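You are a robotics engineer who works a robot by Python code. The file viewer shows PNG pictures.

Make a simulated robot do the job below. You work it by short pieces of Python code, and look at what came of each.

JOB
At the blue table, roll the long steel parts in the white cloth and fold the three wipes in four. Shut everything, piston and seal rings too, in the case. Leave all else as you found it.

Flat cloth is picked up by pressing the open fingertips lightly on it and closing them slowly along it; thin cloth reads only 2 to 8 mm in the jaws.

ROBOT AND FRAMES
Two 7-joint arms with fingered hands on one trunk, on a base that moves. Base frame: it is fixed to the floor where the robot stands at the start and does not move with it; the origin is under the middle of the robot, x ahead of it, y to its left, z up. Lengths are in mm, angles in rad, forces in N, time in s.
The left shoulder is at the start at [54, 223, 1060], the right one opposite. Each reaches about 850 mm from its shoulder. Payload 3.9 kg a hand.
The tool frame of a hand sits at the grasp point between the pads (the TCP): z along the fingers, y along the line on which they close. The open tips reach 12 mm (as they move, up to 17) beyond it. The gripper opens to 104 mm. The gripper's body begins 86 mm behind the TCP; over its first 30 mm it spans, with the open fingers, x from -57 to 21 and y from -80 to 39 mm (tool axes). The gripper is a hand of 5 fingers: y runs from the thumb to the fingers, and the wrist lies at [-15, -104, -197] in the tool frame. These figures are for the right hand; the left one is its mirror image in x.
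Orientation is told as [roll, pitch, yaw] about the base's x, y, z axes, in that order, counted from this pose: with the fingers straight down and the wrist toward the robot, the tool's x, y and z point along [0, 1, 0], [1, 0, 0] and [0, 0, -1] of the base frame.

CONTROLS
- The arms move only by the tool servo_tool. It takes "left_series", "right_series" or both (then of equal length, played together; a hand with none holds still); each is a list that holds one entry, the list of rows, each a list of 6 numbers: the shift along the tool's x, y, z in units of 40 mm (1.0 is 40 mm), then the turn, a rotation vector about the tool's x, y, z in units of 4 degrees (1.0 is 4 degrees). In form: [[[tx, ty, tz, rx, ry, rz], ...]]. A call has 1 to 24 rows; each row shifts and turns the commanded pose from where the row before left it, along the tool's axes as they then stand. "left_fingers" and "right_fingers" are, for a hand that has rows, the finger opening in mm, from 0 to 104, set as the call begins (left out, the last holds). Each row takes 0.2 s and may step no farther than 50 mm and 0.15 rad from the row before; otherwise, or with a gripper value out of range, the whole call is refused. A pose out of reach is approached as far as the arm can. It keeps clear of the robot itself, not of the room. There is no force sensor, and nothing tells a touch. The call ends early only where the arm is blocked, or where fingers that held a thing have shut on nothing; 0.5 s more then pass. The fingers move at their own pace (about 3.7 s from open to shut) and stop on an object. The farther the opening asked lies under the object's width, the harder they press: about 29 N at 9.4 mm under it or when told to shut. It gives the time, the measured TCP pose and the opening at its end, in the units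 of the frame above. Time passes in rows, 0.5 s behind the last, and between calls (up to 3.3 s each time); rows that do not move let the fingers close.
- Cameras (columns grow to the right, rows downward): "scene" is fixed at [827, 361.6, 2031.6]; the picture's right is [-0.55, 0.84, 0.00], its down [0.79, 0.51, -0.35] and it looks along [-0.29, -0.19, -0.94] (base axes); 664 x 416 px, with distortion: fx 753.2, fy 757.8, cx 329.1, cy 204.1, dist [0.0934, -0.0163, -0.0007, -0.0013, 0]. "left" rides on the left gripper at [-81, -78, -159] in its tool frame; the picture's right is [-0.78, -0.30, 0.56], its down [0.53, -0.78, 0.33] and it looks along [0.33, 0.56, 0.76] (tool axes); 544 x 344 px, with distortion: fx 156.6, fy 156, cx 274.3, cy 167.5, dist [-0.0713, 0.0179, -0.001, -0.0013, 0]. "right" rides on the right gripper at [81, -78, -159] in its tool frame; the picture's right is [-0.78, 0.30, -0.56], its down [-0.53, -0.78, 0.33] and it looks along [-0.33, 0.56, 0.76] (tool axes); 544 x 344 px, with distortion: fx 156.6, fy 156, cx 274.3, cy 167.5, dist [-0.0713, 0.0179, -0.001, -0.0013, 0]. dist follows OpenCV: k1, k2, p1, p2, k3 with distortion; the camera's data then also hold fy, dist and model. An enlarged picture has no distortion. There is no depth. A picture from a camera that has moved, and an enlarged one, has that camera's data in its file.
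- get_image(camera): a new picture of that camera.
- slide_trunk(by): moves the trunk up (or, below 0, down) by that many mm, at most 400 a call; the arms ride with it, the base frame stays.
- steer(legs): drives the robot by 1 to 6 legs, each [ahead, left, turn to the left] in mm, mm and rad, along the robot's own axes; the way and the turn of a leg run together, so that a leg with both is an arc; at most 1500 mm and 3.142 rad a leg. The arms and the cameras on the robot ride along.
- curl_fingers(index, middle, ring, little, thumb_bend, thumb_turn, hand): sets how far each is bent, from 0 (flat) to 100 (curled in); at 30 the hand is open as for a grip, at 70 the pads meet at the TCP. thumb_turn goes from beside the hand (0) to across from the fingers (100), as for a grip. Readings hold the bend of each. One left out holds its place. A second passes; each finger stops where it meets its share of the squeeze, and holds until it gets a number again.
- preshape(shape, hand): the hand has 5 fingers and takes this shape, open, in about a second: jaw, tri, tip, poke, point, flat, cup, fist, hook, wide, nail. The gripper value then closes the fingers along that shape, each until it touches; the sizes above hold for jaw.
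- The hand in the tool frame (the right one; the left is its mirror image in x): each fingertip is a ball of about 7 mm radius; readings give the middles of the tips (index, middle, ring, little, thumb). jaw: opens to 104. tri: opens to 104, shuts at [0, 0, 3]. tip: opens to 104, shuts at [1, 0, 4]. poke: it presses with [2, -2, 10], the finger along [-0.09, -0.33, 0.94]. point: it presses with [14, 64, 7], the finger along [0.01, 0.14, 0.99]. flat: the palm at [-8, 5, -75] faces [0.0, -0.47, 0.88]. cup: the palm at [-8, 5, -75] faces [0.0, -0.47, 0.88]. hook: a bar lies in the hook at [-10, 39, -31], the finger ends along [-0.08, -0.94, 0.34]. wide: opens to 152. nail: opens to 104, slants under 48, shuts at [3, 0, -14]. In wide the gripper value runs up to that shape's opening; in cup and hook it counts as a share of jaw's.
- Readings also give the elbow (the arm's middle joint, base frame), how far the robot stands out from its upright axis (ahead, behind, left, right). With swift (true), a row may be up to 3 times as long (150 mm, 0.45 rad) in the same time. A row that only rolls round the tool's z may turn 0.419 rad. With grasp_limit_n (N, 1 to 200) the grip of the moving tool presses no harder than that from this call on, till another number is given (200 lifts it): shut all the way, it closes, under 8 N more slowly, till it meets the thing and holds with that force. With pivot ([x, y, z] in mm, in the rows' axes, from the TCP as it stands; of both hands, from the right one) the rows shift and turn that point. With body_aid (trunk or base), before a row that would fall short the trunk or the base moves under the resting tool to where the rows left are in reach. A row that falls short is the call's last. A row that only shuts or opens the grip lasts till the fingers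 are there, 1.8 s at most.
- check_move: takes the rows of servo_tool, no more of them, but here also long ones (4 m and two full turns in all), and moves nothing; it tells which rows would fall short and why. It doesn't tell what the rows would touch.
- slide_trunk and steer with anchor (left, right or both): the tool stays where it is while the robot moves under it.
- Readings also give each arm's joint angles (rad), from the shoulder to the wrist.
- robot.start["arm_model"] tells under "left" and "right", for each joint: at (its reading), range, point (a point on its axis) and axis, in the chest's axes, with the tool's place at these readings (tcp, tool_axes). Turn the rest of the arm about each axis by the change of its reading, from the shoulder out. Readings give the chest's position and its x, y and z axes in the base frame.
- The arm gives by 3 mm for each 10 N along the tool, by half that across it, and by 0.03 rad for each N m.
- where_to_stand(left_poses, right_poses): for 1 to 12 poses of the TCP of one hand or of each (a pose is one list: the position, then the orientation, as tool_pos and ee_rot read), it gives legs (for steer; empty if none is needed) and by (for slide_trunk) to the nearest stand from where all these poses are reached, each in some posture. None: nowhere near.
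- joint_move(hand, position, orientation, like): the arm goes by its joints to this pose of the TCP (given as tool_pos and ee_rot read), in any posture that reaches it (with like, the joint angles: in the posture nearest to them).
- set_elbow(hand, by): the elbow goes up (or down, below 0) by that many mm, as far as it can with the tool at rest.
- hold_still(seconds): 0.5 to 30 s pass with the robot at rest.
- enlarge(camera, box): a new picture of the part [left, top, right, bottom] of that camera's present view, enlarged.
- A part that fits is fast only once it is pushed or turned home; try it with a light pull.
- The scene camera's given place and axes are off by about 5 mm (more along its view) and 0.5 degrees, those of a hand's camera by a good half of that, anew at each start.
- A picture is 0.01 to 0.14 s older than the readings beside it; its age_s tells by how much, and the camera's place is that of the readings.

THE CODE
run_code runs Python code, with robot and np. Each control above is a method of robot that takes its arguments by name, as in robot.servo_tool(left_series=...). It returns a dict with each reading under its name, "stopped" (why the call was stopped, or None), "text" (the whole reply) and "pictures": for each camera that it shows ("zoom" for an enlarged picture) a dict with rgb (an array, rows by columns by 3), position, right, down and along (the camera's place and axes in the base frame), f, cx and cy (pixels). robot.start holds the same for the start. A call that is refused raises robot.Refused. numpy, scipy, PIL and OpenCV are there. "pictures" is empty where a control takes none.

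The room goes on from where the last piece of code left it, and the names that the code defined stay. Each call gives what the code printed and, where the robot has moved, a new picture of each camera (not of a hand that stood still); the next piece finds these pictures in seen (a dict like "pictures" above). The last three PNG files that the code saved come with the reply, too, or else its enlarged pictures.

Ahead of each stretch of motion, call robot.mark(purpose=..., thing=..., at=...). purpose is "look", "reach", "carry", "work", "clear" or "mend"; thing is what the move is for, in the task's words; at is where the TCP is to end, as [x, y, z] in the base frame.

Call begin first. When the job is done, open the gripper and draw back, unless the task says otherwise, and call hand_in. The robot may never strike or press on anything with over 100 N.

Request:
begin()

```text
The code runs in /workdir/runs/start0.
clock: 0.0
left_tool_pos: [344.6, 403.9, 1127.6]
left_ee_rot: [-0.002, 0.002, 0.0]
left_gripper_width: 103.7
left_shape: jaw
left_bend: [30.0, 30.0, 30.0, 30.0, 30.0, 97.0]
left_fingertips: [[-6.1, 57.7, 2.3], [11.2, 59.7, 3.6], [27.8, 59.6, -0.3], [43.3, 56.5, -19.0], [0.0, -58.8, 2.8]]
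left_joint angles: [0.578, 1.777, 0.421, 1.988, 1.831, -1.663, 0.494]
left_elbow: [40.0, 542.0, 1136.0]
right_tool_pos: [435.4, 31.2, 1135.6]
right_ee_rot: [-0.002, 0.002, 0.0]
right_gripper_width: 103.7
right_shape: jaw
right_bend: [30.0, 30.0, 30.0, 30.0, 30.0, 97.0]
right_fingertips: [[5.6, 57.5, 2.9], [-10.4, 58.7, 4.2], [-28.6, 59.3, 0.3], [-42.2, 56.8, -18.8], [0.3, -58.3, 2.0]]
right_joint angles: [2.335, 0.223, -1.363, 1.658, -1.588, 1.772, -1.712]
right_elbow: [317.0, -277.0, 1249.0]
trunk travel left (down, up): [-183.0, 208.0]
robot x, y, heading: [-3.1, 0.1, 0.001]
stands out: [510.0, 420.0, 620.0, 340.0]
chest position: [15.5, 2.1, 1065.6]
chest axes: [[0.9879, -0.0003, -0.1551], [0.0, 1.0, -0.002], [0.1551, 0.002, 0.9879]]
at 0 s; pictures: scene, right, left
```

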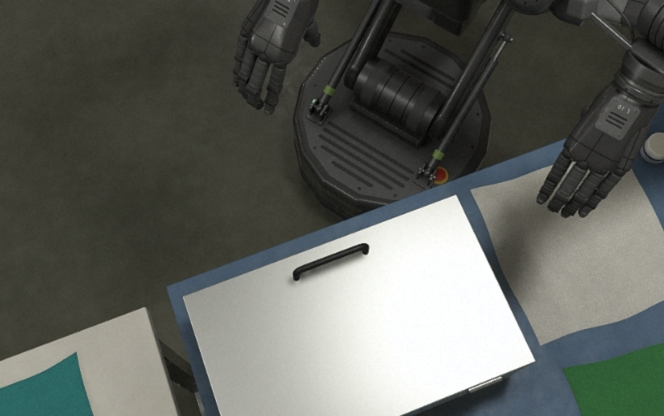

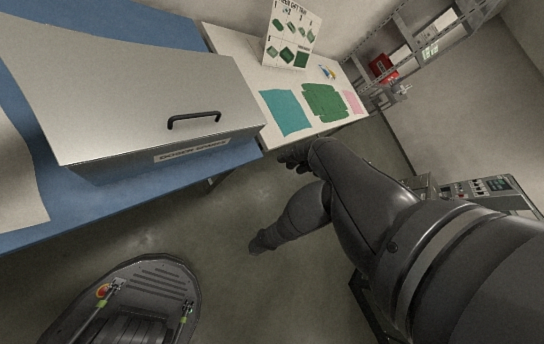

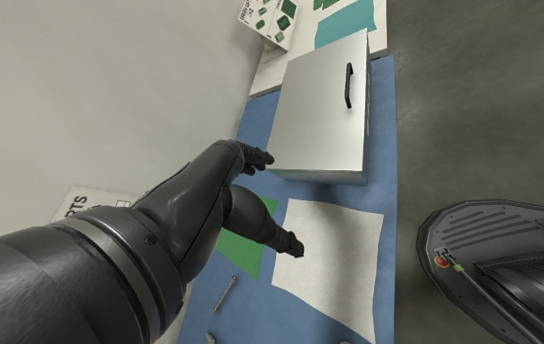

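```python
import json
s=robot.start
for k,v in s.items():
    if k not in('pictures','text'): print(k, v)
for c,p in s['pictures'].items():
    print(c,{k:(v if k!='rgb' else v.shape) for k,v in p.items()})
from PIL import Image
for c,p in s['pictures'].items():
    Image.fromarray(p['rgb']).resize((p['rgb'].shape[1]*2,p['rgb'].shape[0]*2),Image.LANCZOS).save(f'{c}0.png')
```

```text
stopped None
clock 0.0
left_tool_pos [344.6, 403.9, 1127.6]
left_ee_rot [-0.002, 0.002, 0.0]
left_gripper_width 103.7
left_shape jaw
left_bend [30.0, 30.0, 30.0, 30.0, 30.0, 97.0]
left_fingertips [[-6.1, 57.7, 2.3], [11.2, 59.7, 3.6], [27.8, 59.6, -0.3], [43.3, 56.5, -19.0], [0.0, -58.8, 2.8]]
left_joint angles [0.578, 1.777, 0.421, 1.988, 1.831, -1.663, 0.494]
left_elbow [40.0, 542.0, 1136.0]
right_tool_pos [435.4, 31.2, 1135.6]
right_ee_rot [-0.002, 0.002, 0.0]
right_gripper_width 103.7
right_shape jaw
right_bend [30.0, 30.0, 30.0, 30.0, 30.0, 97.0]
right_fingertips [[5.6, 57.5, 2.9], [-10.4, 58.7, 4.2], [-28.6, 59.3, 0.3], [-42.2, 56.8, -18.8], [0.3, -58.3, 2.0]]
right_joint angles [2.335, 0.223, -1.363, 1.658, -1.588, 1.772, -1.712]
right_elbow [317.0, -277.0, 1249.0]
trunk travel left (down, up) [-183.0, 208.0]
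robot x, y, heading [-3.1, 0.1, 0.001]
stands out [510.0, 420.0, 620.0, 340.0]
chest position [15.5, 2.1, 1065.6]
chest axes [[0.9879, -0.0003, -0.1551], [0.0, 1.0, -0.002], [0.1551, 0.002, 0.9879]]
arm_model {'left': {'at': [0.57718, 1.77605, 0.42062, 1.98776, 1.83155, -1.66243, 0.49428], 'range': [[-1.15192, 2.96706], [-0.40143, 2.56563], [-2.56563, 2.56563], [0.03491, 2.51327], [-2.86234, 2.86234], [-2.00713, 2.00713], [-3.00197, 3.00197]], 'point': [[39.1, 151.4, 0.8], [39.1, 220.9, 1.0], [28.2, 317.1, 17.9], [13.5, 539.8, 74.2], [68.6, 511.2, 151.0], [180.6, 413.8, 293.3], [220.1, 413.9, 255.1]], 'axis': [[0.0003, -1.0, -0.002], [0.8376, -0.0008, 0.5463], [0.1116, -0.9787, -0.1726], [0.8301, 0.1873, -0.5252], [-0.5447, 0.4737, -0.692], [-0.3292, -0.8797, -0.3431], [-0.7182, -0.0026, 0.6958]], 'slides': [False, False, False, False, False, False, False], 'tcp': [314.3, 399.4, 114.6], 'tool_axes': [[-0.001, 1.0, 0.0028], [0.9879, 0.0006, 0.1548], [0.1548, 0.0029, -0.9879]]}, 'right': {'at': [2.3356, 0.22427, -1.36363, 1.65876, -1.58755, 1.77151, -1.71182], 'range': [[-1.15192, 2.96706], [-0.40143, 2.56563], [-2.56563, 2.56563], [0.03491, 2.51327], [-2.86234, 2.86234], [-2.00713, 2.00713], [-3.00197, 3.00197]], 'point': [[39.2, -155.7, 0.2], [39.3, -225.2, 0.1], [108.4, -247.1, 66.4], [269.9, -279.3, 227.3], [279.3, -188.3, 264.5], [269.4, 11.1, 314.0], [308.9, 11.2, 275.7]], 'axis': [[0.0003, -1.0, -0.002], [0.6929, 0.0016, -0.721], [0.703, -0.2235, 0.6751], [-0.711, -0.2021, 0.6735], [-0.0478, 0.9695, 0.2405], [-0.6896, 0.1421, -0.7101], [0.7177, 0.0025, -0.6964]], 'slides': [False, False, False, False, False, False, False], 'tcp': [403.0, 26.7, 135.2], 'tool_axes': [[-0.0007, 1.0, 0.0029], [0.9881, 0.0003, 0.1541], [0.1541, 0.0029, -0.9881]]}}
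scene {'position': array([ 827. ,  361.6, 2031.6]), 'right': array([-0.5458,  0.8379,  0.    ]), 'down': array([ 0.7856,  0.5117, -0.3479]), 'along': array([-0.2915, -0.1899, -0.9375]), 'f': 753.2, 'cx': 329.1, 'cy': 204.1, 'fy': 757.8, 'dist': array([ 0.0934, -0.0163, -0.0007, -0.0013,  0.    ]), 'model': 'radial', 'age_s': 0.097, 'rgb': (416, 664, 3)}
right {'position': array([ 357.9,  110.7, 1294.7]), 'right': array([ 0.299 , -0.7754,  0.5561]), 'down': array([-0.7769, -0.5362, -0.3298]), 'along': array([ 0.554 , -0.3334, -0.7628]), 'f': 156.6, 'cx': 274.3, 'cy': 167.5, 'fy': 156.0, 'dist': array([-0.0713,  0.0179, -0.001 , -0.0013,  0.    ]), 'model': 'radial', 'age_s': 0.111, 'rgb': (344, 544, 3)}
left {'position': array([ 266.3,  322.9, 1286.7]), 'right': array([-0.2957, -0.7769, -0.5559]), 'down': array([-0.7787,  0.5331, -0.3308]), 'along': array([ 0.5534,  0.3352, -0.7625]), 'f': 156.6, 'cx': 274.3, 'cy': 167.5, 'fy': 156.0, 'dist': array([-0.0713,  0.0179, -0.001 , -0.0013,  0.    ]), 'model': 'radial', 'age_s': 0.111, 'rgb': (344, 544, 3)}
at 0 s; pictures: scene0.png, right0.png, left0.png
```

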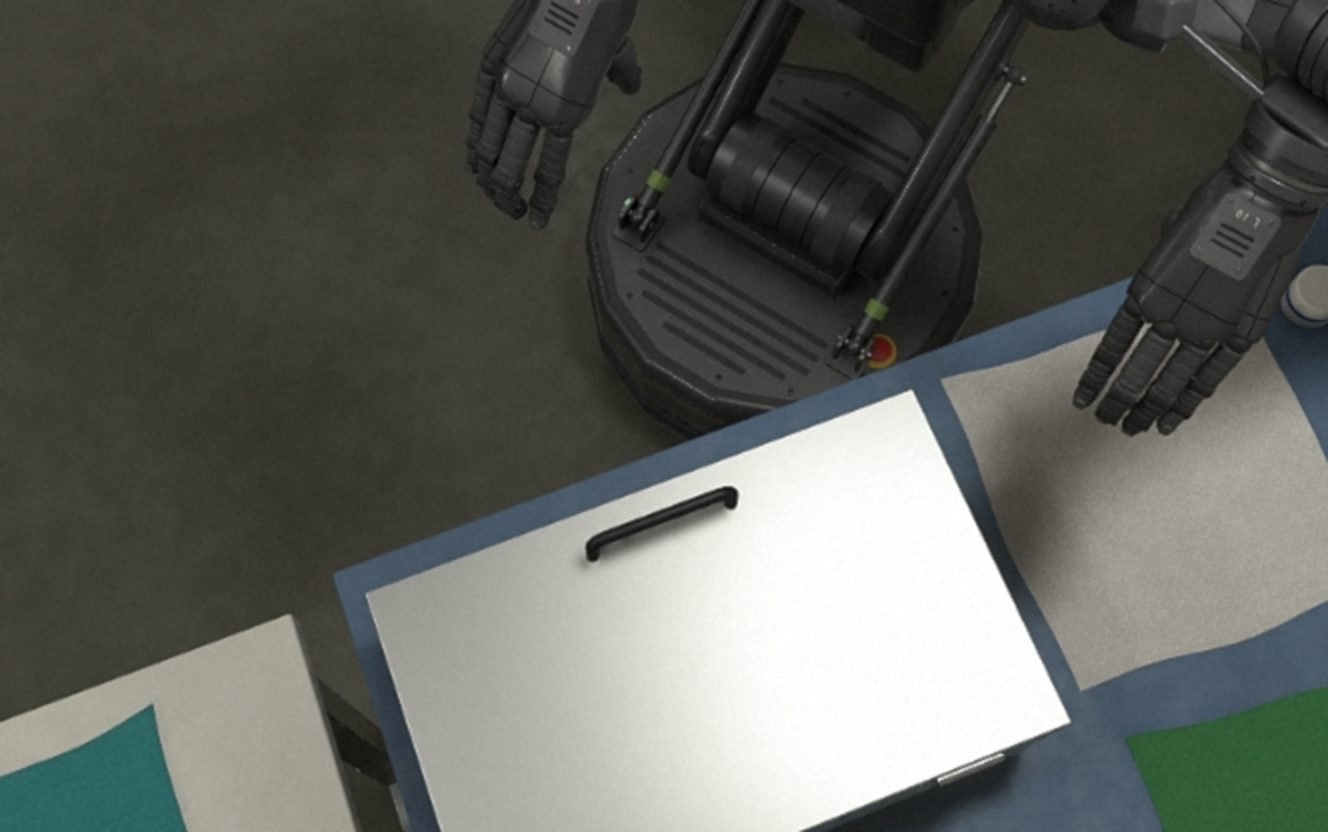

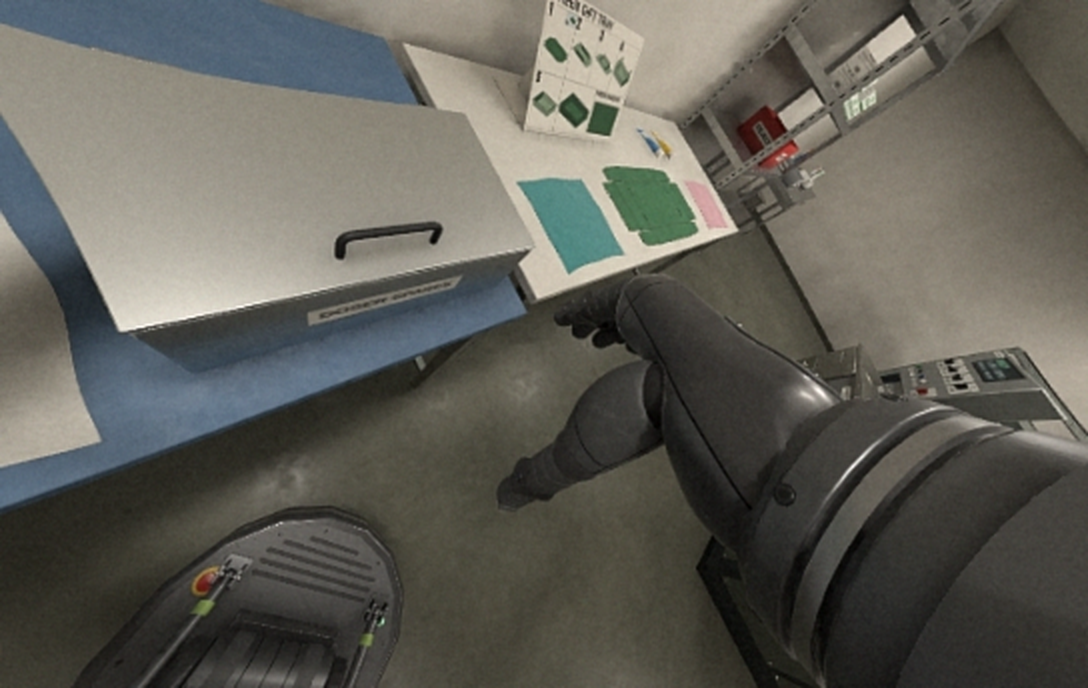

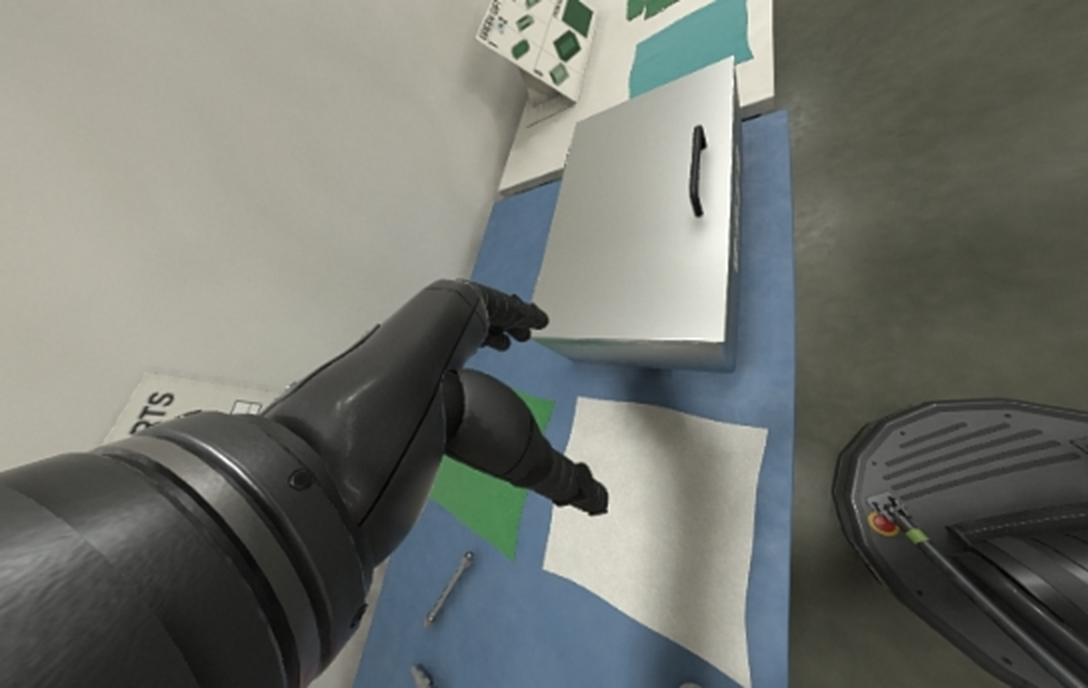

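```python
import cv2
from scipy.spatial.transform import Rotation as Rot
np.set_printoptions(precision=3,suppress=True,linewidth=160)
def K_(p):
    return np.array([[p['f'],0,p['cx']],[0,p.get('fy',p['f']) or p['f'],p['cy']],[0,0,1.]])
def D_(p):
    d=p.get('dist',None)
    return np.zeros(5) if d is None else np.array(d,float)
def Rc(p):
    R=np.array([p['right'],p['down'],p['along']],float).T
    U,_,Vt=np.linalg.svd(R); return U@Vt
def ray(p,u,v):
    x=cv2.undistortPointsIter(np.array([[[u,v]]],float),K_(p),D_(p),None,None,(cv2.TERM_CRITERIA_COUNT|cv2.TERM_CRITERIA_EPS,100,1e-9))[0,0]
    d=Rc(p)@np.array([x[0],x[1],1.]); return np.array(p['position'],float),d/np.linalg.norm(d)
def onz(p,u,v,z):
    o,d=ray(p,u,v); return o+d*(z-o[2])/d[2]
def proj(p,P):
    P=np.atleast_2d(np.array(P,float)); X=(P-np.array(p['position']))@Rc(p)
    uv,_=cv2.projectPoints(X.reshape(-1,1,3),np.zeros(3),np.zeros(3),K_(p),D_(p)); return uv.reshape(-1,2)
def tri(*obs):
    A=np.zeros((3,3));b=np.zeros(3);rs=[]
    for p,u,v in obs:
        o,d=ray(p,u,v);M=np.eye(3)-np.outer(d,d);A+=M;b+=M@o;rs.append((o,M))
    X=np.linalg.solve(A,b); return X,[round(float(np.linalg.norm(M@(X-o))),1) for o,M in rs]
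P0=robot.start['pictures'];S,Rr,L=P0['scene'],P0['right'],P0['left']
print('cloth near right',tri((S,471,190),(Rr,50.5,220.5),(L,383.5,214.5)))
print('cloth far right',tri((S,541,345),(L,289,198.5)))
print('table corner',tri((S,167,287),(Rr,263,156.5),(L,394,55)))
print('lid near left',tri((S,456.5,195),(Rr,59.5,165),(L,362.5,171)))
print('lid near right',tri((S,183,297),(Rr,265.5,124.5),(L,366.5,28.5)))
print('lid far left',tri((S,535,360.5),(L,266,169)))
print('lid far right',tri((Rr,232,56.5),(L,289,61)))
print('green',tri((S,563,369),(L,277.5,200.5)))
print('handle L',tri((S,366,252),(Rr,170,127),(L,349.5,107)))
print('handle R',tri((S,296,279),(Rr,217.5,121),(L,351,71)))
```

```text
cloth near right (array([299.885, 300.09 , 811.305]), [10.2, 9.0, 1.4])
cloth far right (array([464.732, 525.768, 811.677]), [4.3, 4.3])
table corner (array([717.205, -31.763, 812.172]), [2.3, 6.1, 4.4])
lid near left (array([379.055, 292.982, 952.22 ]), [8.3, 8.3, 1.4])
lid near right (array([728.183,  43.477, 950.909]), [1.1, 2.6, 3.5])
lid far left (array([528.423, 508.52 , 941.593]), [6.6, 6.6])
lid far right (array([899.297, 254.95 , 943.114]), [1.0, 1.0])
green (array([479.789, 571.048, 811.789]), [4.9, 4.9])
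handle L (array([530.261, 226.219, 956.448]), [6.4, 8.2, 2.3])
handle R (array([619.684, 161.845, 958.759]), [5.8, 7.3, 2.5])
at 0 s; pictures: none, as the robot has not moved
```

```python
r=robot.enlarge(camera='left',box=[170,230,400,344]); z1=r['pictures']['zoom']; print({k:(v if k!='rgb' else v.shape) for k,v in z1.items()})
r=robot.enlarge(camera='left',box=[30,160,200,260]); z2=r['pictures']['zoom']
r=robot.enlarge(camera='scene',box=[560,90,664,200]); z3=r['pictures']['zoom']
print(r['text'])
```

```text
{'position': array([ 266.3,  322.9, 1286.7]), 'right': array([-0.296, -0.777, -0.556]), 'down': array([-0.779,  0.533, -0.331]), 'along': array([ 0.553,  0.335, -0.762]), 'f': 343.1, 'cx': 245.2, 'cy': -77.6, 'age_s': 0.111, 'rgb': (346, 544, 3)}
3.83 times; it has an f, cx and cy of its own
at 0 s; pictures: 002_zoom.png, 003_zoom.png, 004_zoom.png
```

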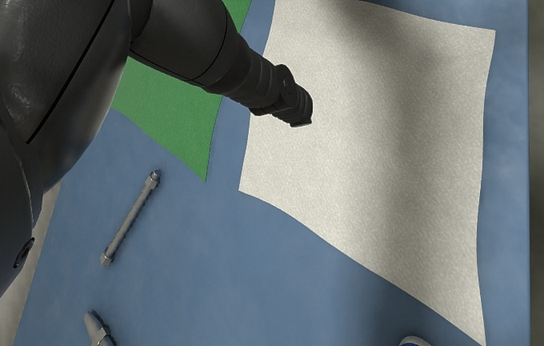

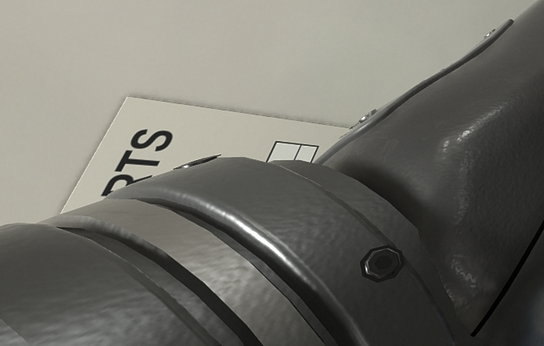

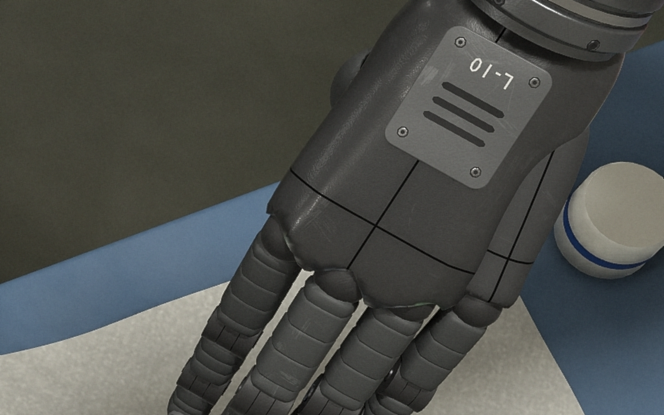

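```python
ZT=811.
e=[onz(S,167,287,ZT),onz(S,565,139,ZT),onz(S,400,200.5,ZT),onz(Rr,0,256,ZT),onz(Rr,263,156.5,ZT),onz(L,394,55,ZT),onz(L,393.5,343,ZT),onz(L,397,170,ZT)]
print(np.array(e))
E=np.array(e)[:,:2];c=E.mean(0);U,s_,Vt=np.linalg.svd(E-c);print(c,Vt,np.degrees(np.arctan2(Vt[0,1],Vt[0,0])),(E-c)@Vt[1])
```

```text
[[715.285 -30.662 811.   ]
 [117.353 397.654 811.   ]
 [374.977 213.593 811.   ]
 [249.85  294.397 811.   ]
 [722.188 -37.973 811.   ]
 [715.75  -27.11  811.   ]
 [ 79.003 423.348 811.   ]
 [382.064 209.52  811.   ]]
[419.559 180.346] [[-0.815  0.58 ]
 [-0.58  -0.815]] 144.560404030105 [ 0.438 -1.814 -1.237  5.484  2.393 -2.725 -0.511 -2.028]
at 0 s; pictures: none, as the robot has not moved
```

```python
TH=0.9522
RT=Rot.from_euler('z',TH).as_matrix()   # table->base
def b2t(P): return np.array(P,float)@RT
def t2b(P): return np.array(P,float)@RT.T
from PIL import ImageDraw
def ortho(p,X0,X1,Y0,Y1,z=None,s=1.0,grid=50):
    z=ZT if z is None else z
    h=int((X1-X0)*s);w=int((Y1-Y0)*s)
    yy,xx=np.meshgrid(Y1-(np.arange(w)+.5)/s,X1-(np.arange(h)+.5)/s)
    P=t2b(np.stack([xx.ravel(),yy.ravel(),np.full(xx.size,z)],1))
    Xc=(P-np.array(p['position']))@Rc(p)
    x=Xc[:,0]/Xc[:,2];y=Xc[:,1]/Xc[:,2];r2=x*x+y*y;k=D_(p)
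    f=1+k[0]*r2+k[1]*r2**2+k[4]*r2**3
    xd=x*f+2*k[2]*x*y+k[3]*(r2+2*x*x);yd=y*f+k[2]*(r2+2*y*y)+2*k[3]*x*y
    K=K_(p);u=K[0,0]*xd+K[0,2];v=K[1,1]*yd+K[1,2]
    bad=(Xc[:,2]<=1)|(r2>(7 if p['f']<200 else 12));u[bad]=-10;v[bad]=-10
    im=cv2.remap(np.ascontiguousarray(p['rgb']),u.reshape(h,w).astype(np.float32),v.reshape(h,w).astype(np.float32),cv2.INTER_CUBIC)
    if not grid: return im
    return gridim(im,X0,X1,Y0,Y1,s,grid)
def gridim(im,X0,X1,Y0,Y1,s,grid):
    h,w=im.shape[:2]
    I=Image.fromarray(im);d=ImageDraw.Draw(I,'RGBA')
    for X in range(int(np.ceil(X0/grid))*grid,int(X1)+1,grid):
        d.line([(0,(X1-X)*s),(w,(X1-X)*s)],fill=(255,255,0,60));d.text((2,(X1-X)*s),str(X),fill=(255,255,0,255))
    for Y in range(int(np.ceil(Y0/grid))*grid,int(Y1)+1,grid):
        d.line([((Y1-Y)*s,0),((Y1-Y)*s,h)],fill=(255,255,0,60));d.text(((Y1-Y)*s+2,2),str(Y),fill=(255,255,0,255))
    return np.array(I)
def save(n,im): Image.fromarray(im).save(n+'.png')
save('o1',ortho(L,300,1200,-700,700,s=0.9,grid=100))
save('o2',ortho(S,300,1000,-700,500,s=0.9,grid=100))
```

```text
at 0 s; pictures: o1.png, o2.png
```

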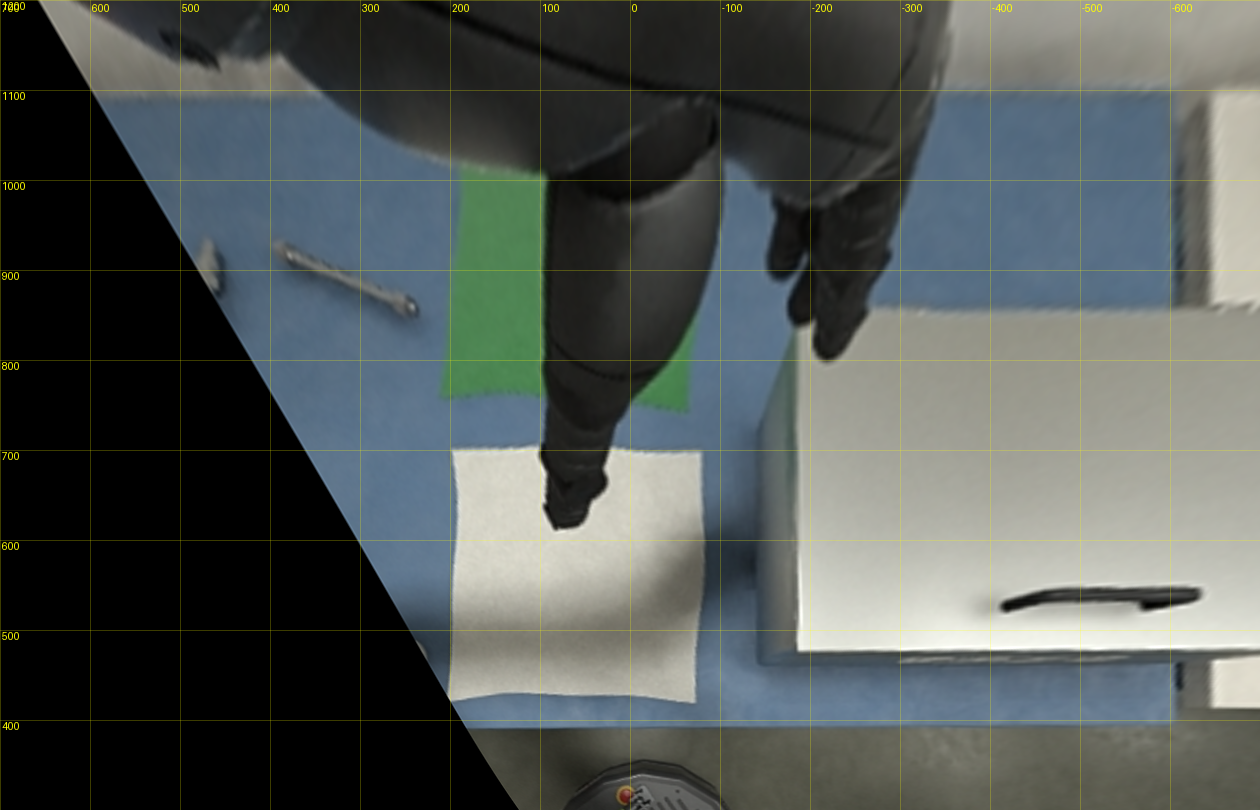

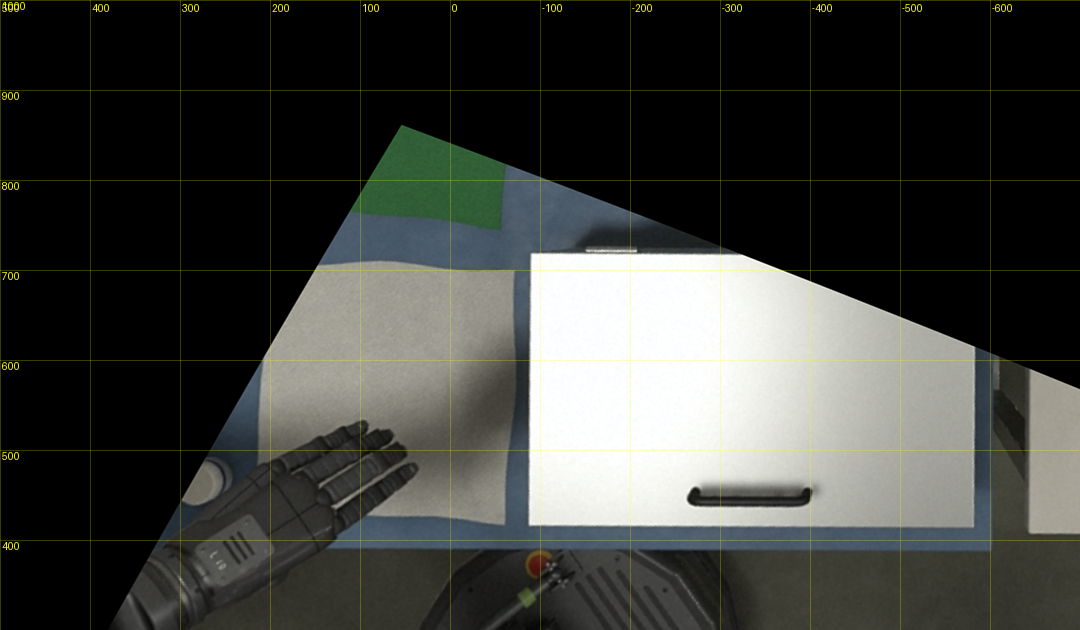

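```python
robot.mark(purpose='reach',thing='blue table',at=list(t2b([344,404,1128])))
r=robot.steer(legs=[[0,0,TH-0.001]]);print(r['text'])
```

```text
clock: 2.7
left_tool_pos: [-124.6, 516.1, 1127.3]
left_ee_rot: [-0.003, 0.0, 0.944]
left_gripper_width: 103.7
left_shape: jaw
left_bend: [30.0, 30.0, 30.0, 30.0, 30.0, 97.0]
left_fingertips: [[-6.1, 57.7, 2.3], [11.2, 59.7, 3.6], [27.8, 59.6, -0.3], [43.3, 56.5, -19.0], [0.0, -58.8, 2.8]]
left_joint angles: [0.576, 1.777, 0.421, 1.988, 1.833, -1.66, 0.496]
left_elbow: [-415.0, 351.0, 1136.0]
right_tool_pos: [230.0, 370.5, 1135.8]
right_ee_rot: [-0.003, 0.002, 0.944]
right_gripper_width: 103.7
right_shape: jaw
right_bend: [30.0, 30.0, 30.0, 30.0, 30.0, 97.0]
right_fingertips: [[5.6, 57.5, 2.9], [-10.4, 58.7, 4.2], [-28.6, 59.3, 0.3], [-42.2, 56.8, -18.8], [0.3, -58.3, 2.0]]
right_joint angles: [2.335, 0.223, -1.363, 1.658, -1.587, 1.773, -1.712]
right_elbow: [410.0, 95.0, 1249.0]
trunk travel left (down, up): [-183.0, 208.0]
robot x, y, heading: [1.7, -0.1, 0.942]
stands out: [510.0, 420.0, 620.0, 340.0]
chest position: [7.1, 13.8, 1065.6]
chest axes: [[0.58, 0.7997, -0.1549], [-0.8097, 0.5868, -0.0022], [0.0891, 0.1267, 0.9879]]
at 3 s; pictures: scene, right, left
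```

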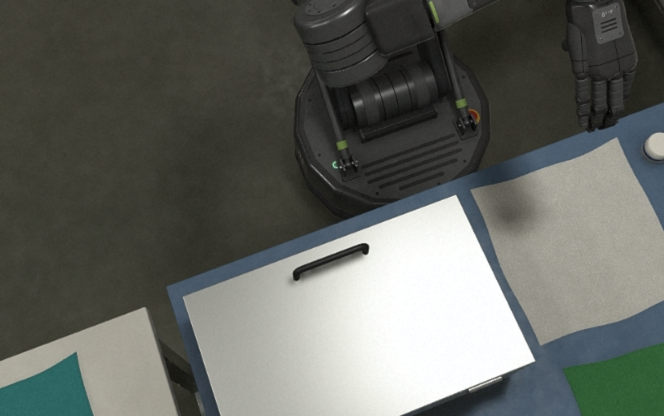

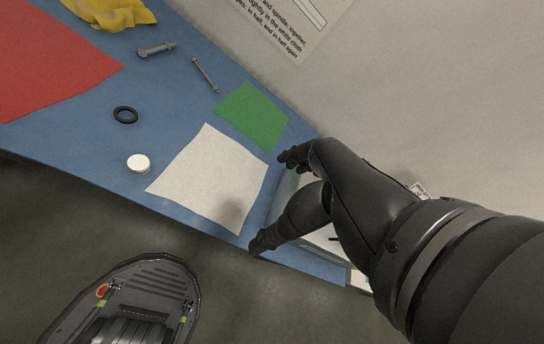

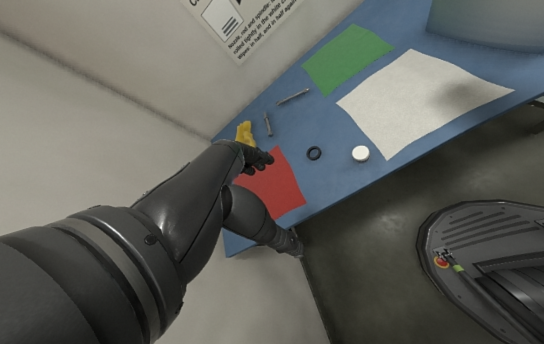

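```python
V1=dict(seen)
zl=robot.enlarge(camera='left',box=[180,0,330,75])['pictures']['zoom']
zr=robot.enlarge(camera='right',box=[220,0,370,75])['pictures']['zoom']
save('a',np.vstack([cv2.resize(zl['rgb'],None,fx=1.6,fy=1.6,interpolation=cv2.INTER_CUBIC),cv2.resize(zr['rgb'],None,fx=1.6,fy=1.6,interpolation=cv2.INTER_CUBIC)]))
save('o1',ortho(V1['left'],300,1200,-200,1200,s=0.9,grid=100))
save('o2',ortho(V1['right'],300,1200,-200,1200,s=0.9,grid=100))
```

```text
at 3 s; pictures: a.png, o1.png, o2.png
```

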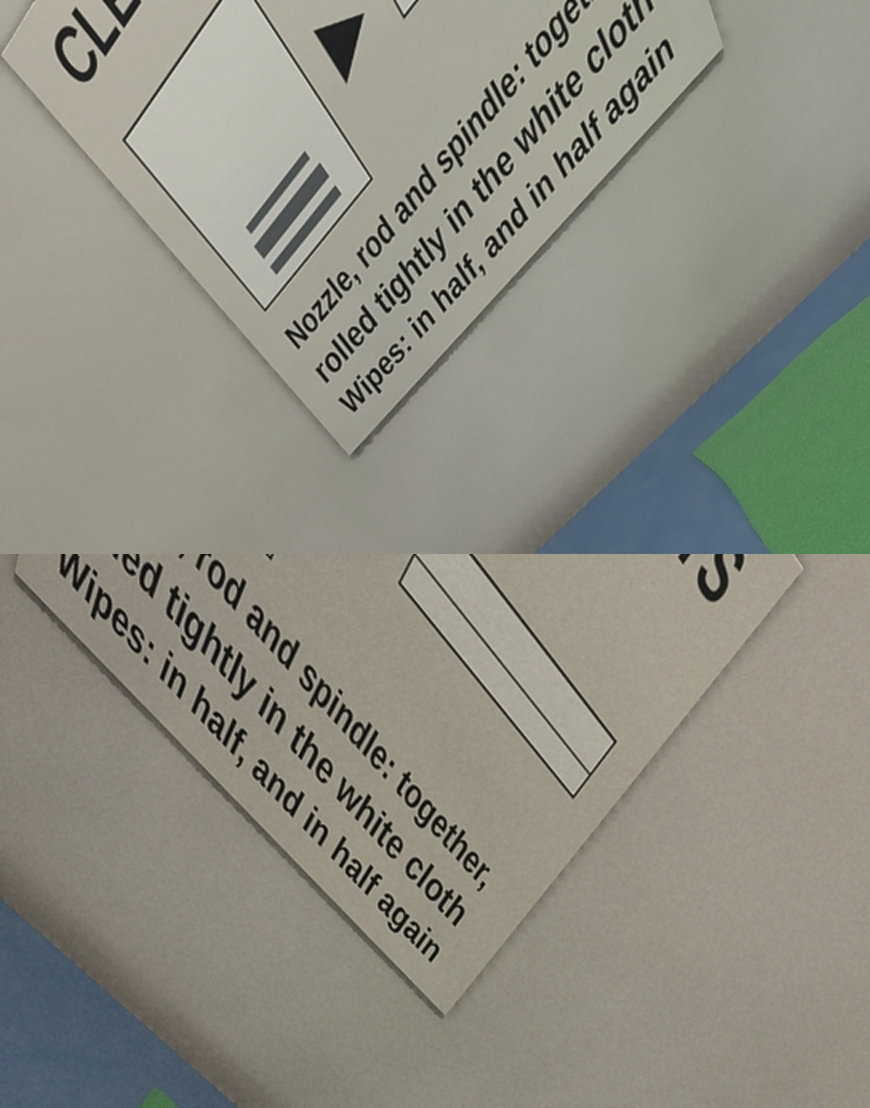

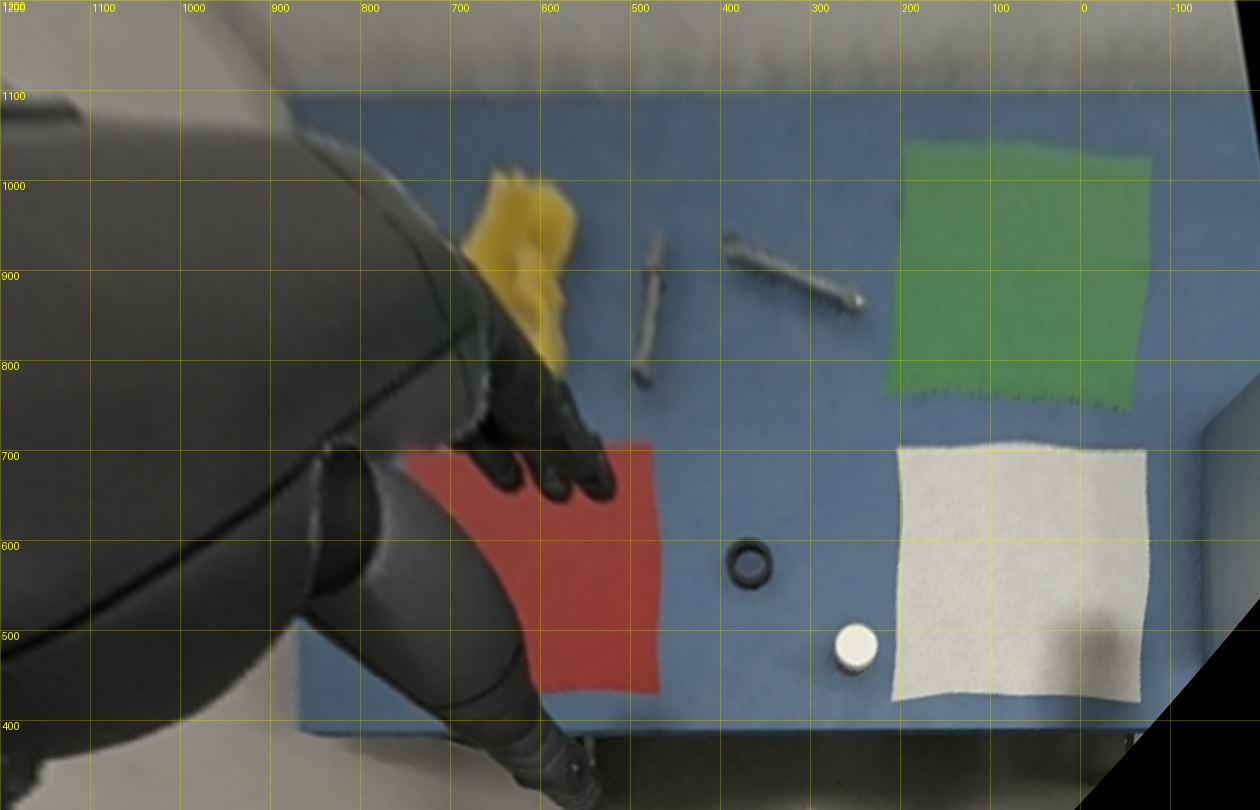

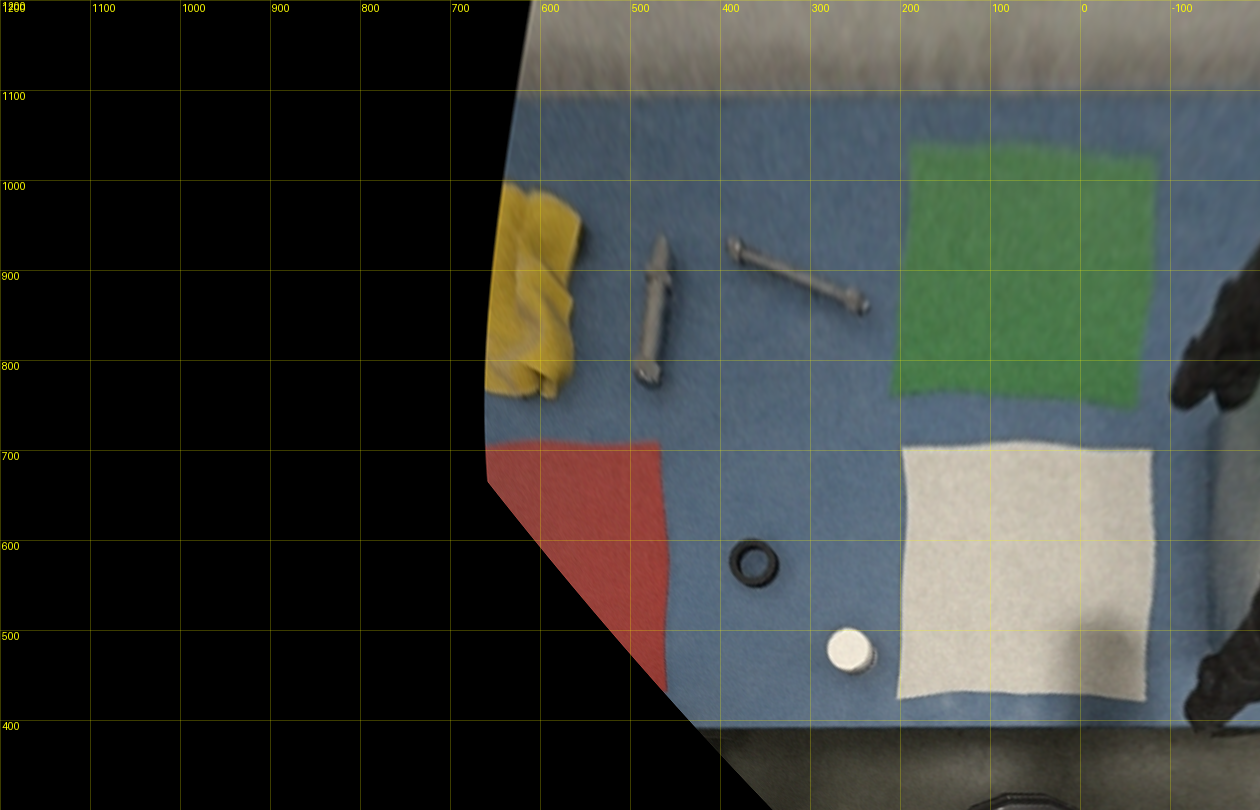

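```python
L1=V1['left'];R1=V1['right']
for u,v in [(305,245),(315,285),(329,340)]: print(b2t(onz(L1,u,v,0)))
z=[]
for cam,box in [('right',[55,0,185,70]),('right',[100,95,170,180]),('left',[225,80,325,150]),('left',[295,130,385,180])]:
    z.append(robot.enlarge(camera=cam,box=box)['pictures']['zoom'])
print([q['rgb'].shape for q in z])
def stack(ims,s=1.0,cols=2):
    ims=[cv2.resize(i,None,fx=s,fy=s,interpolation=cv2.INTER_CUBIC) for i in ims]
    h=max(i.shape[0] for i in ims);w=max(i.shape[1] for i in ims);rows=(len(ims)+cols-1)//cols
    o=np.zeros((h*rows,w*cols,3),np.uint8)
    for k,i in enumerate(ims): o[(k//cols)*h:(k//cols)*h+i.shape[0],(k%cols)*w:(k%cols)*w+i.shape[1]]=i
    return o
save('a',stack([q['rgb'] for q in z],1.3))
```

```text
[397.662 873.791   0.   ]
[122.268 915.484   0.   ]
[-180.813  959.458    0.   ]
[(346, 544, 3), (346, 544, 3), (346, 544, 3), (346, 544, 3)]
at 3 s; pictures: a.png
```

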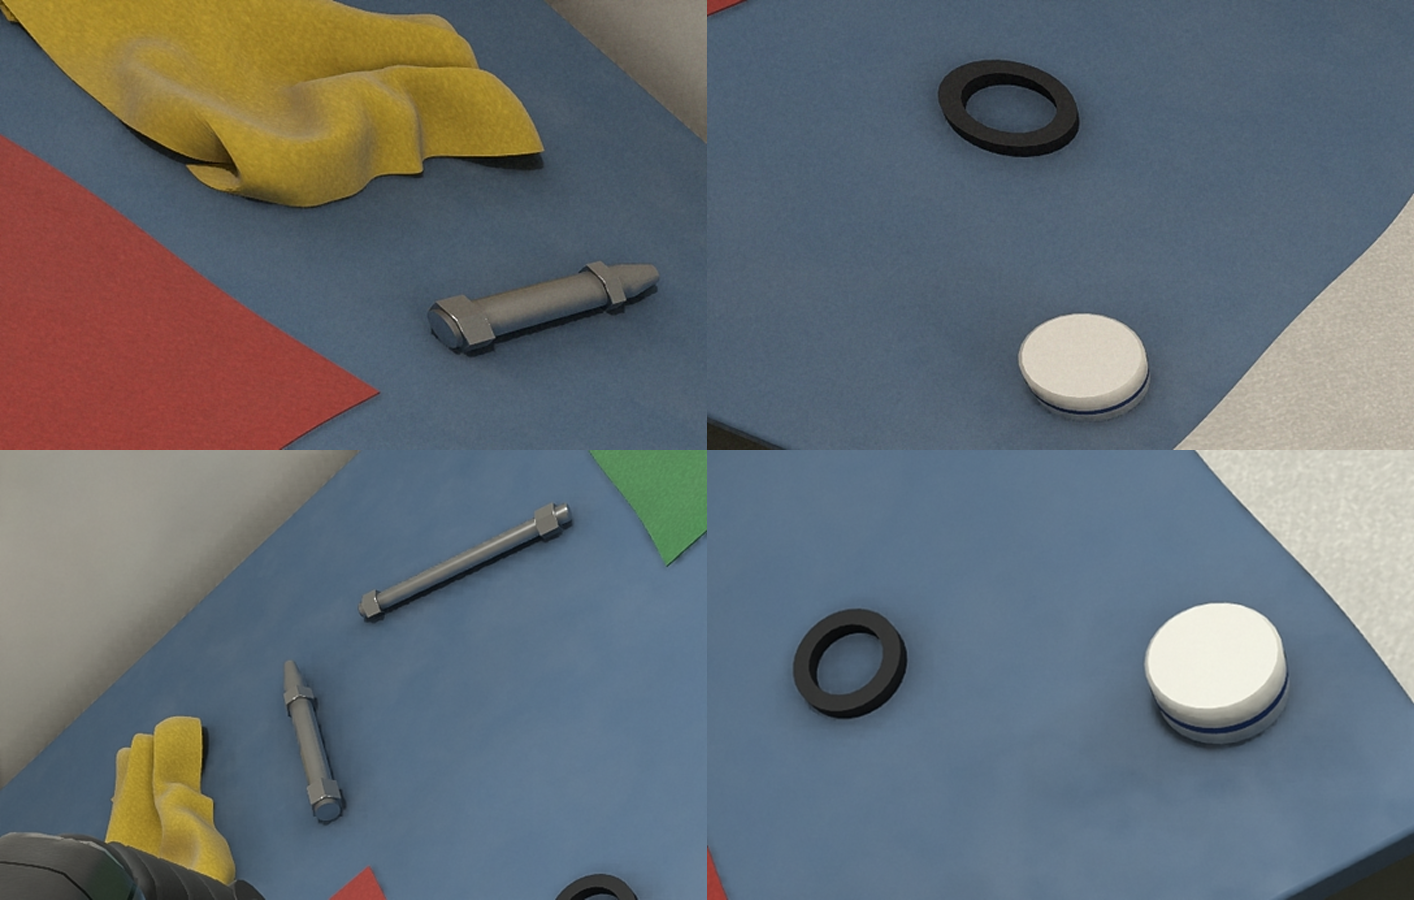

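```python
save('o1',ortho(L1,-700,1300,-600,1500,z=0,s=0.45,grid=200))
save('a',cv2.resize(L1['rgb'],None,fx=2.4,fy=2.4,interpolation=cv2.INTER_CUBIC))
save('o2',ortho(R1,-700,1300,-600,1500,z=0,s=0.45,grid=200))
```

```text
at 3 s; pictures: o1.png, a.png, o2.png
```

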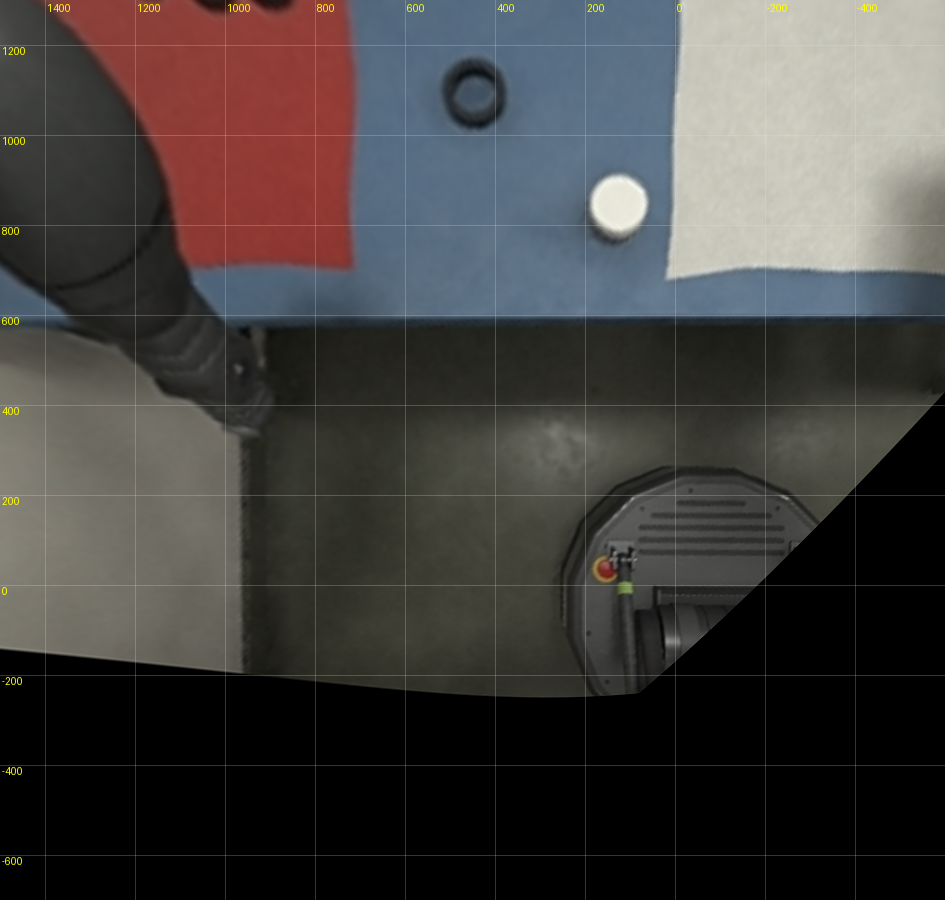

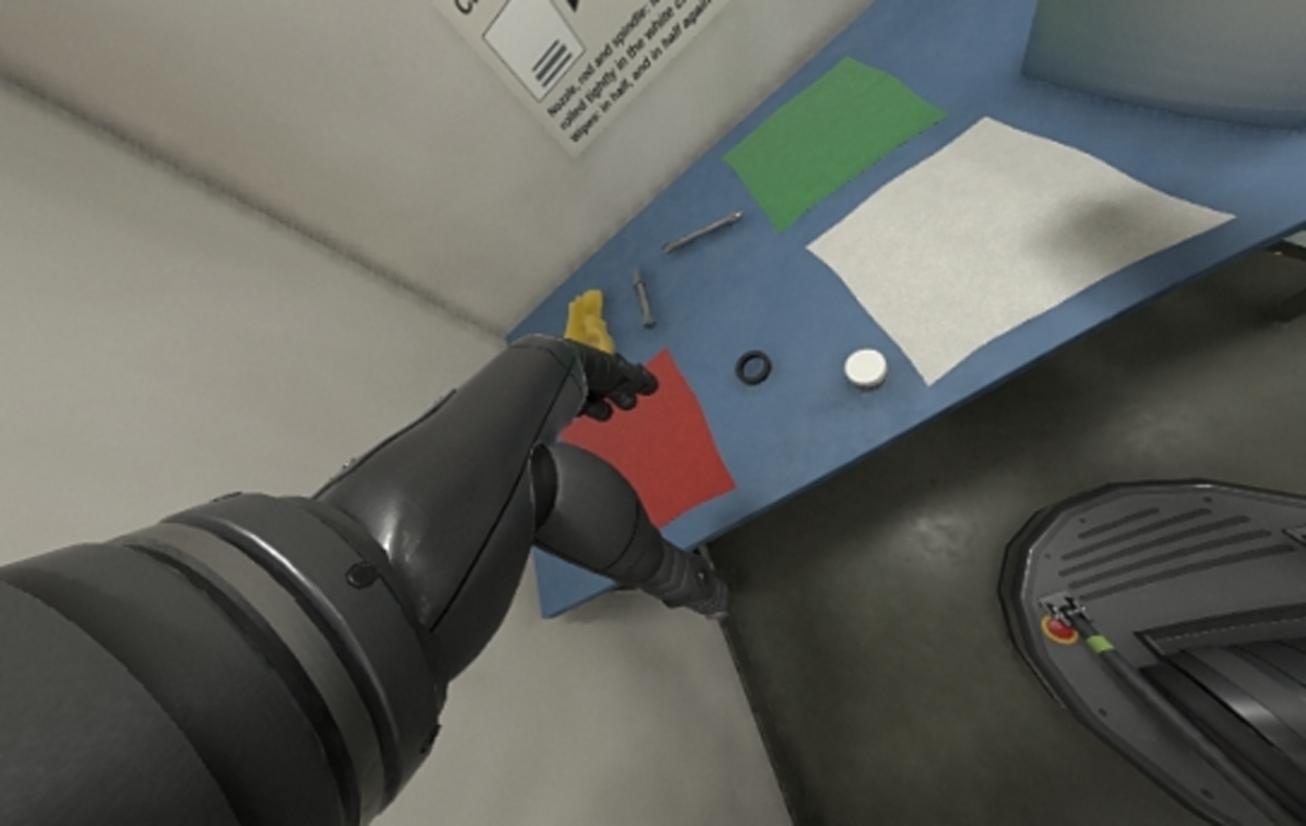

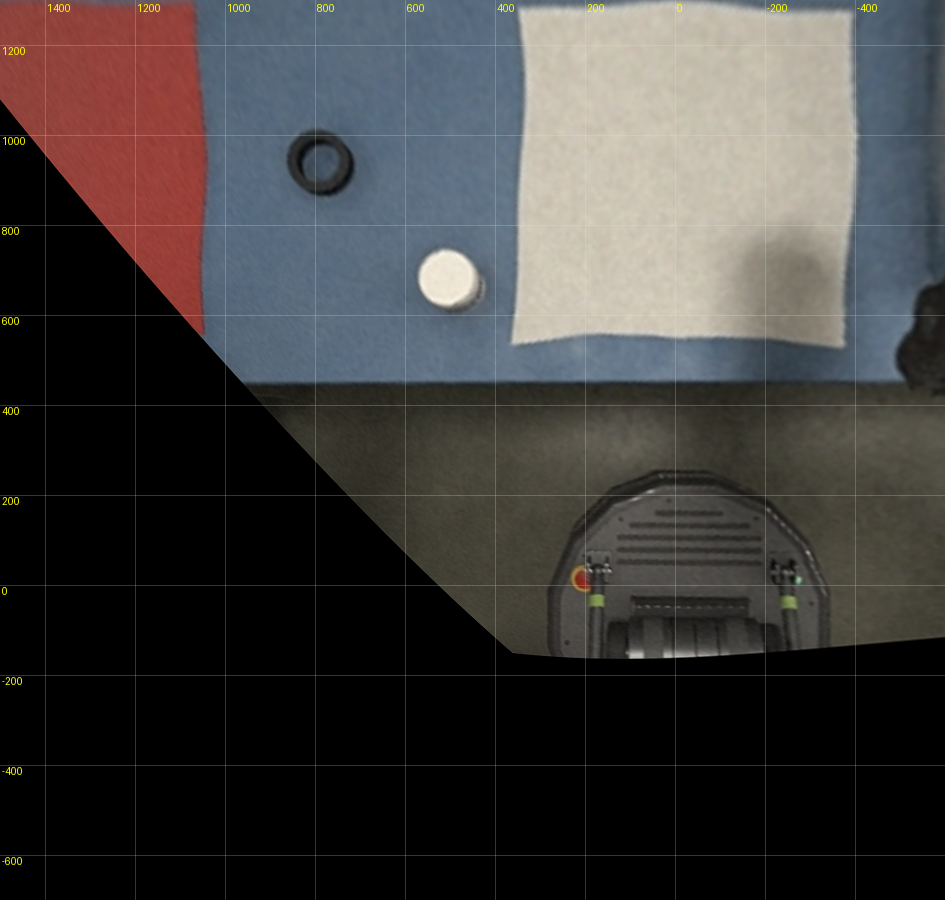

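```python
z=robot.enlarge(camera='scene',box=[280,0,520,150])['pictures']['zoom']
save('a',cv2.resize(z['rgb'],None,fx=1.6,fy=1.6,interpolation=cv2.INTER_CUBIC))
for X,Z in [(1100,1000)]:
    for u,v in [(5,33),(100,83),(205,137)]:
        o,d=ray(L1,u,v);o=b2t(o);d=b2t(d);print(o+d*(X-o[0])/d[0])
AM=robot.start['arm_model']
def fk(h,q,full=False):
    m=AM[h];R=np.eye(3);t=np.zeros(3);pts=[]
    for i in range(7):
        a=np.array(m['axis'][i]);a=a/np.linalg.norm(a);p=np.array(m['point'][i])
        pts.append(R@p+t)
        Ri=Rot.from_rotvec(a*(q[i]-m['at'][i])).as_matrix()
        t=R@(p-Ri@p)+t;R=R@Ri
    P=R@np.array(m['tcp'])+t;A=R@np.array(m['tool_axes']).T
    return (P,A,np.array(pts)) if full else (P,A)
for h in('left','right'):
    P,A,pts=fk(h,AM[h]['at'],True)
    print(h,np.linalg.norm(np.diff(pts,axis=0),axis=1),(pts-P)@A)
    print(fk(h,[0,0,0,0,0,0,0],True))
def wts(l=None,r=None):
    kw={}
    if l: kw['left_poses']=[list(t2b(p[:3]))+[p[3],p[4],p[5]+TH] for p in l]
    if r: kw['right_poses']=[list(t2b(p[:3]))+[p[3],p[4],p[5]+TH] for p in r]
    return robot.where_to_stand(**kw)['text']
print(wts(l=[[1030,190,823,0,0,0]],r=[[1020,-60,823,0,0,0]]))
print(wts(l=[[850,475,823,0,0,-1.57]]))
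print(wts(l=[[900,700,823,0,0,0]]))
```

```text
[1100.     892.93  1518.528]
[1100.     893.863 1342.009]
[1100.     881.405  847.885]
left [ 69.5    98.279 230.176  98.753 205.621  54.95 ] [[-248.043 -289.635   69.103]
 [-178.543 -289.562   69.107]
 [ -82.285 -297.657   51.003]
 [ 140.588 -303.33    -6.246]
 [ 112.148 -237.025  -73.67 ]
 [  15.034 -104.411 -197.193]
 [  14.988  -71.302 -153.34 ]]
(array([   4.565,  207.463, -849.315]), array([[-0.   ,  0.799, -0.601],
       [ 1.   ,  0.001,  0.001],
       [ 0.002, -0.601, -0.799]]), array([[  39.1  ,  151.4  ,    0.8  ],
       [  39.13 ,  220.9  ,    0.979],
       [  39.23 ,  220.997,  -97.301],
       [  59.44 ,  221.503, -326.587],
       [  39.521,  221.639, -423.311],
       [  39.682,  222.042, -628.931],
       [  39.786,  222.132, -683.881]]))
right [ 69.5    98.235 230.234  98.758 205.691  55.02 ] [[-182.537 -380.329   76.803]
 [-252.037 -380.266   76.716]
 [-273.793 -301.778   21.789]
 [-305.64  -117.415 -112.402]
 [-214.538 -102.367 -147.447]
 [ -14.988 -104.462 -197.305]
 [ -15.027  -71.334 -153.374]]
(array([   4.467, -208.416, -850.46 ]), array([[-0.   ,  0.799, -0.601],
       [ 1.   ,  0.001,  0.001],
       [ 0.002, -0.601, -0.799]]), array([[  39.2  , -155.7  ,    0.2  ],
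       [  39.194, -225.2  ,   -0.023],
       [  39.223, -224.943,  -98.258],
       [  59.391, -224.516, -327.607],
       [  39.503, -224.304, -424.341],
       [  39.593, -223.911, -630.032],
       [  39.67 , -223.775, -685.051]]))
legs: [[450.0, 75.0, 0.0]]
by: 200.0
legs: [[300.0, 150.0, 0.0], [0.0, 0.0, -0.262]]
by: 0.0
legs: [[300.0, 300.0, 0.0]]
by: 0.0
at 3 s; pictures: scene, a.png
```

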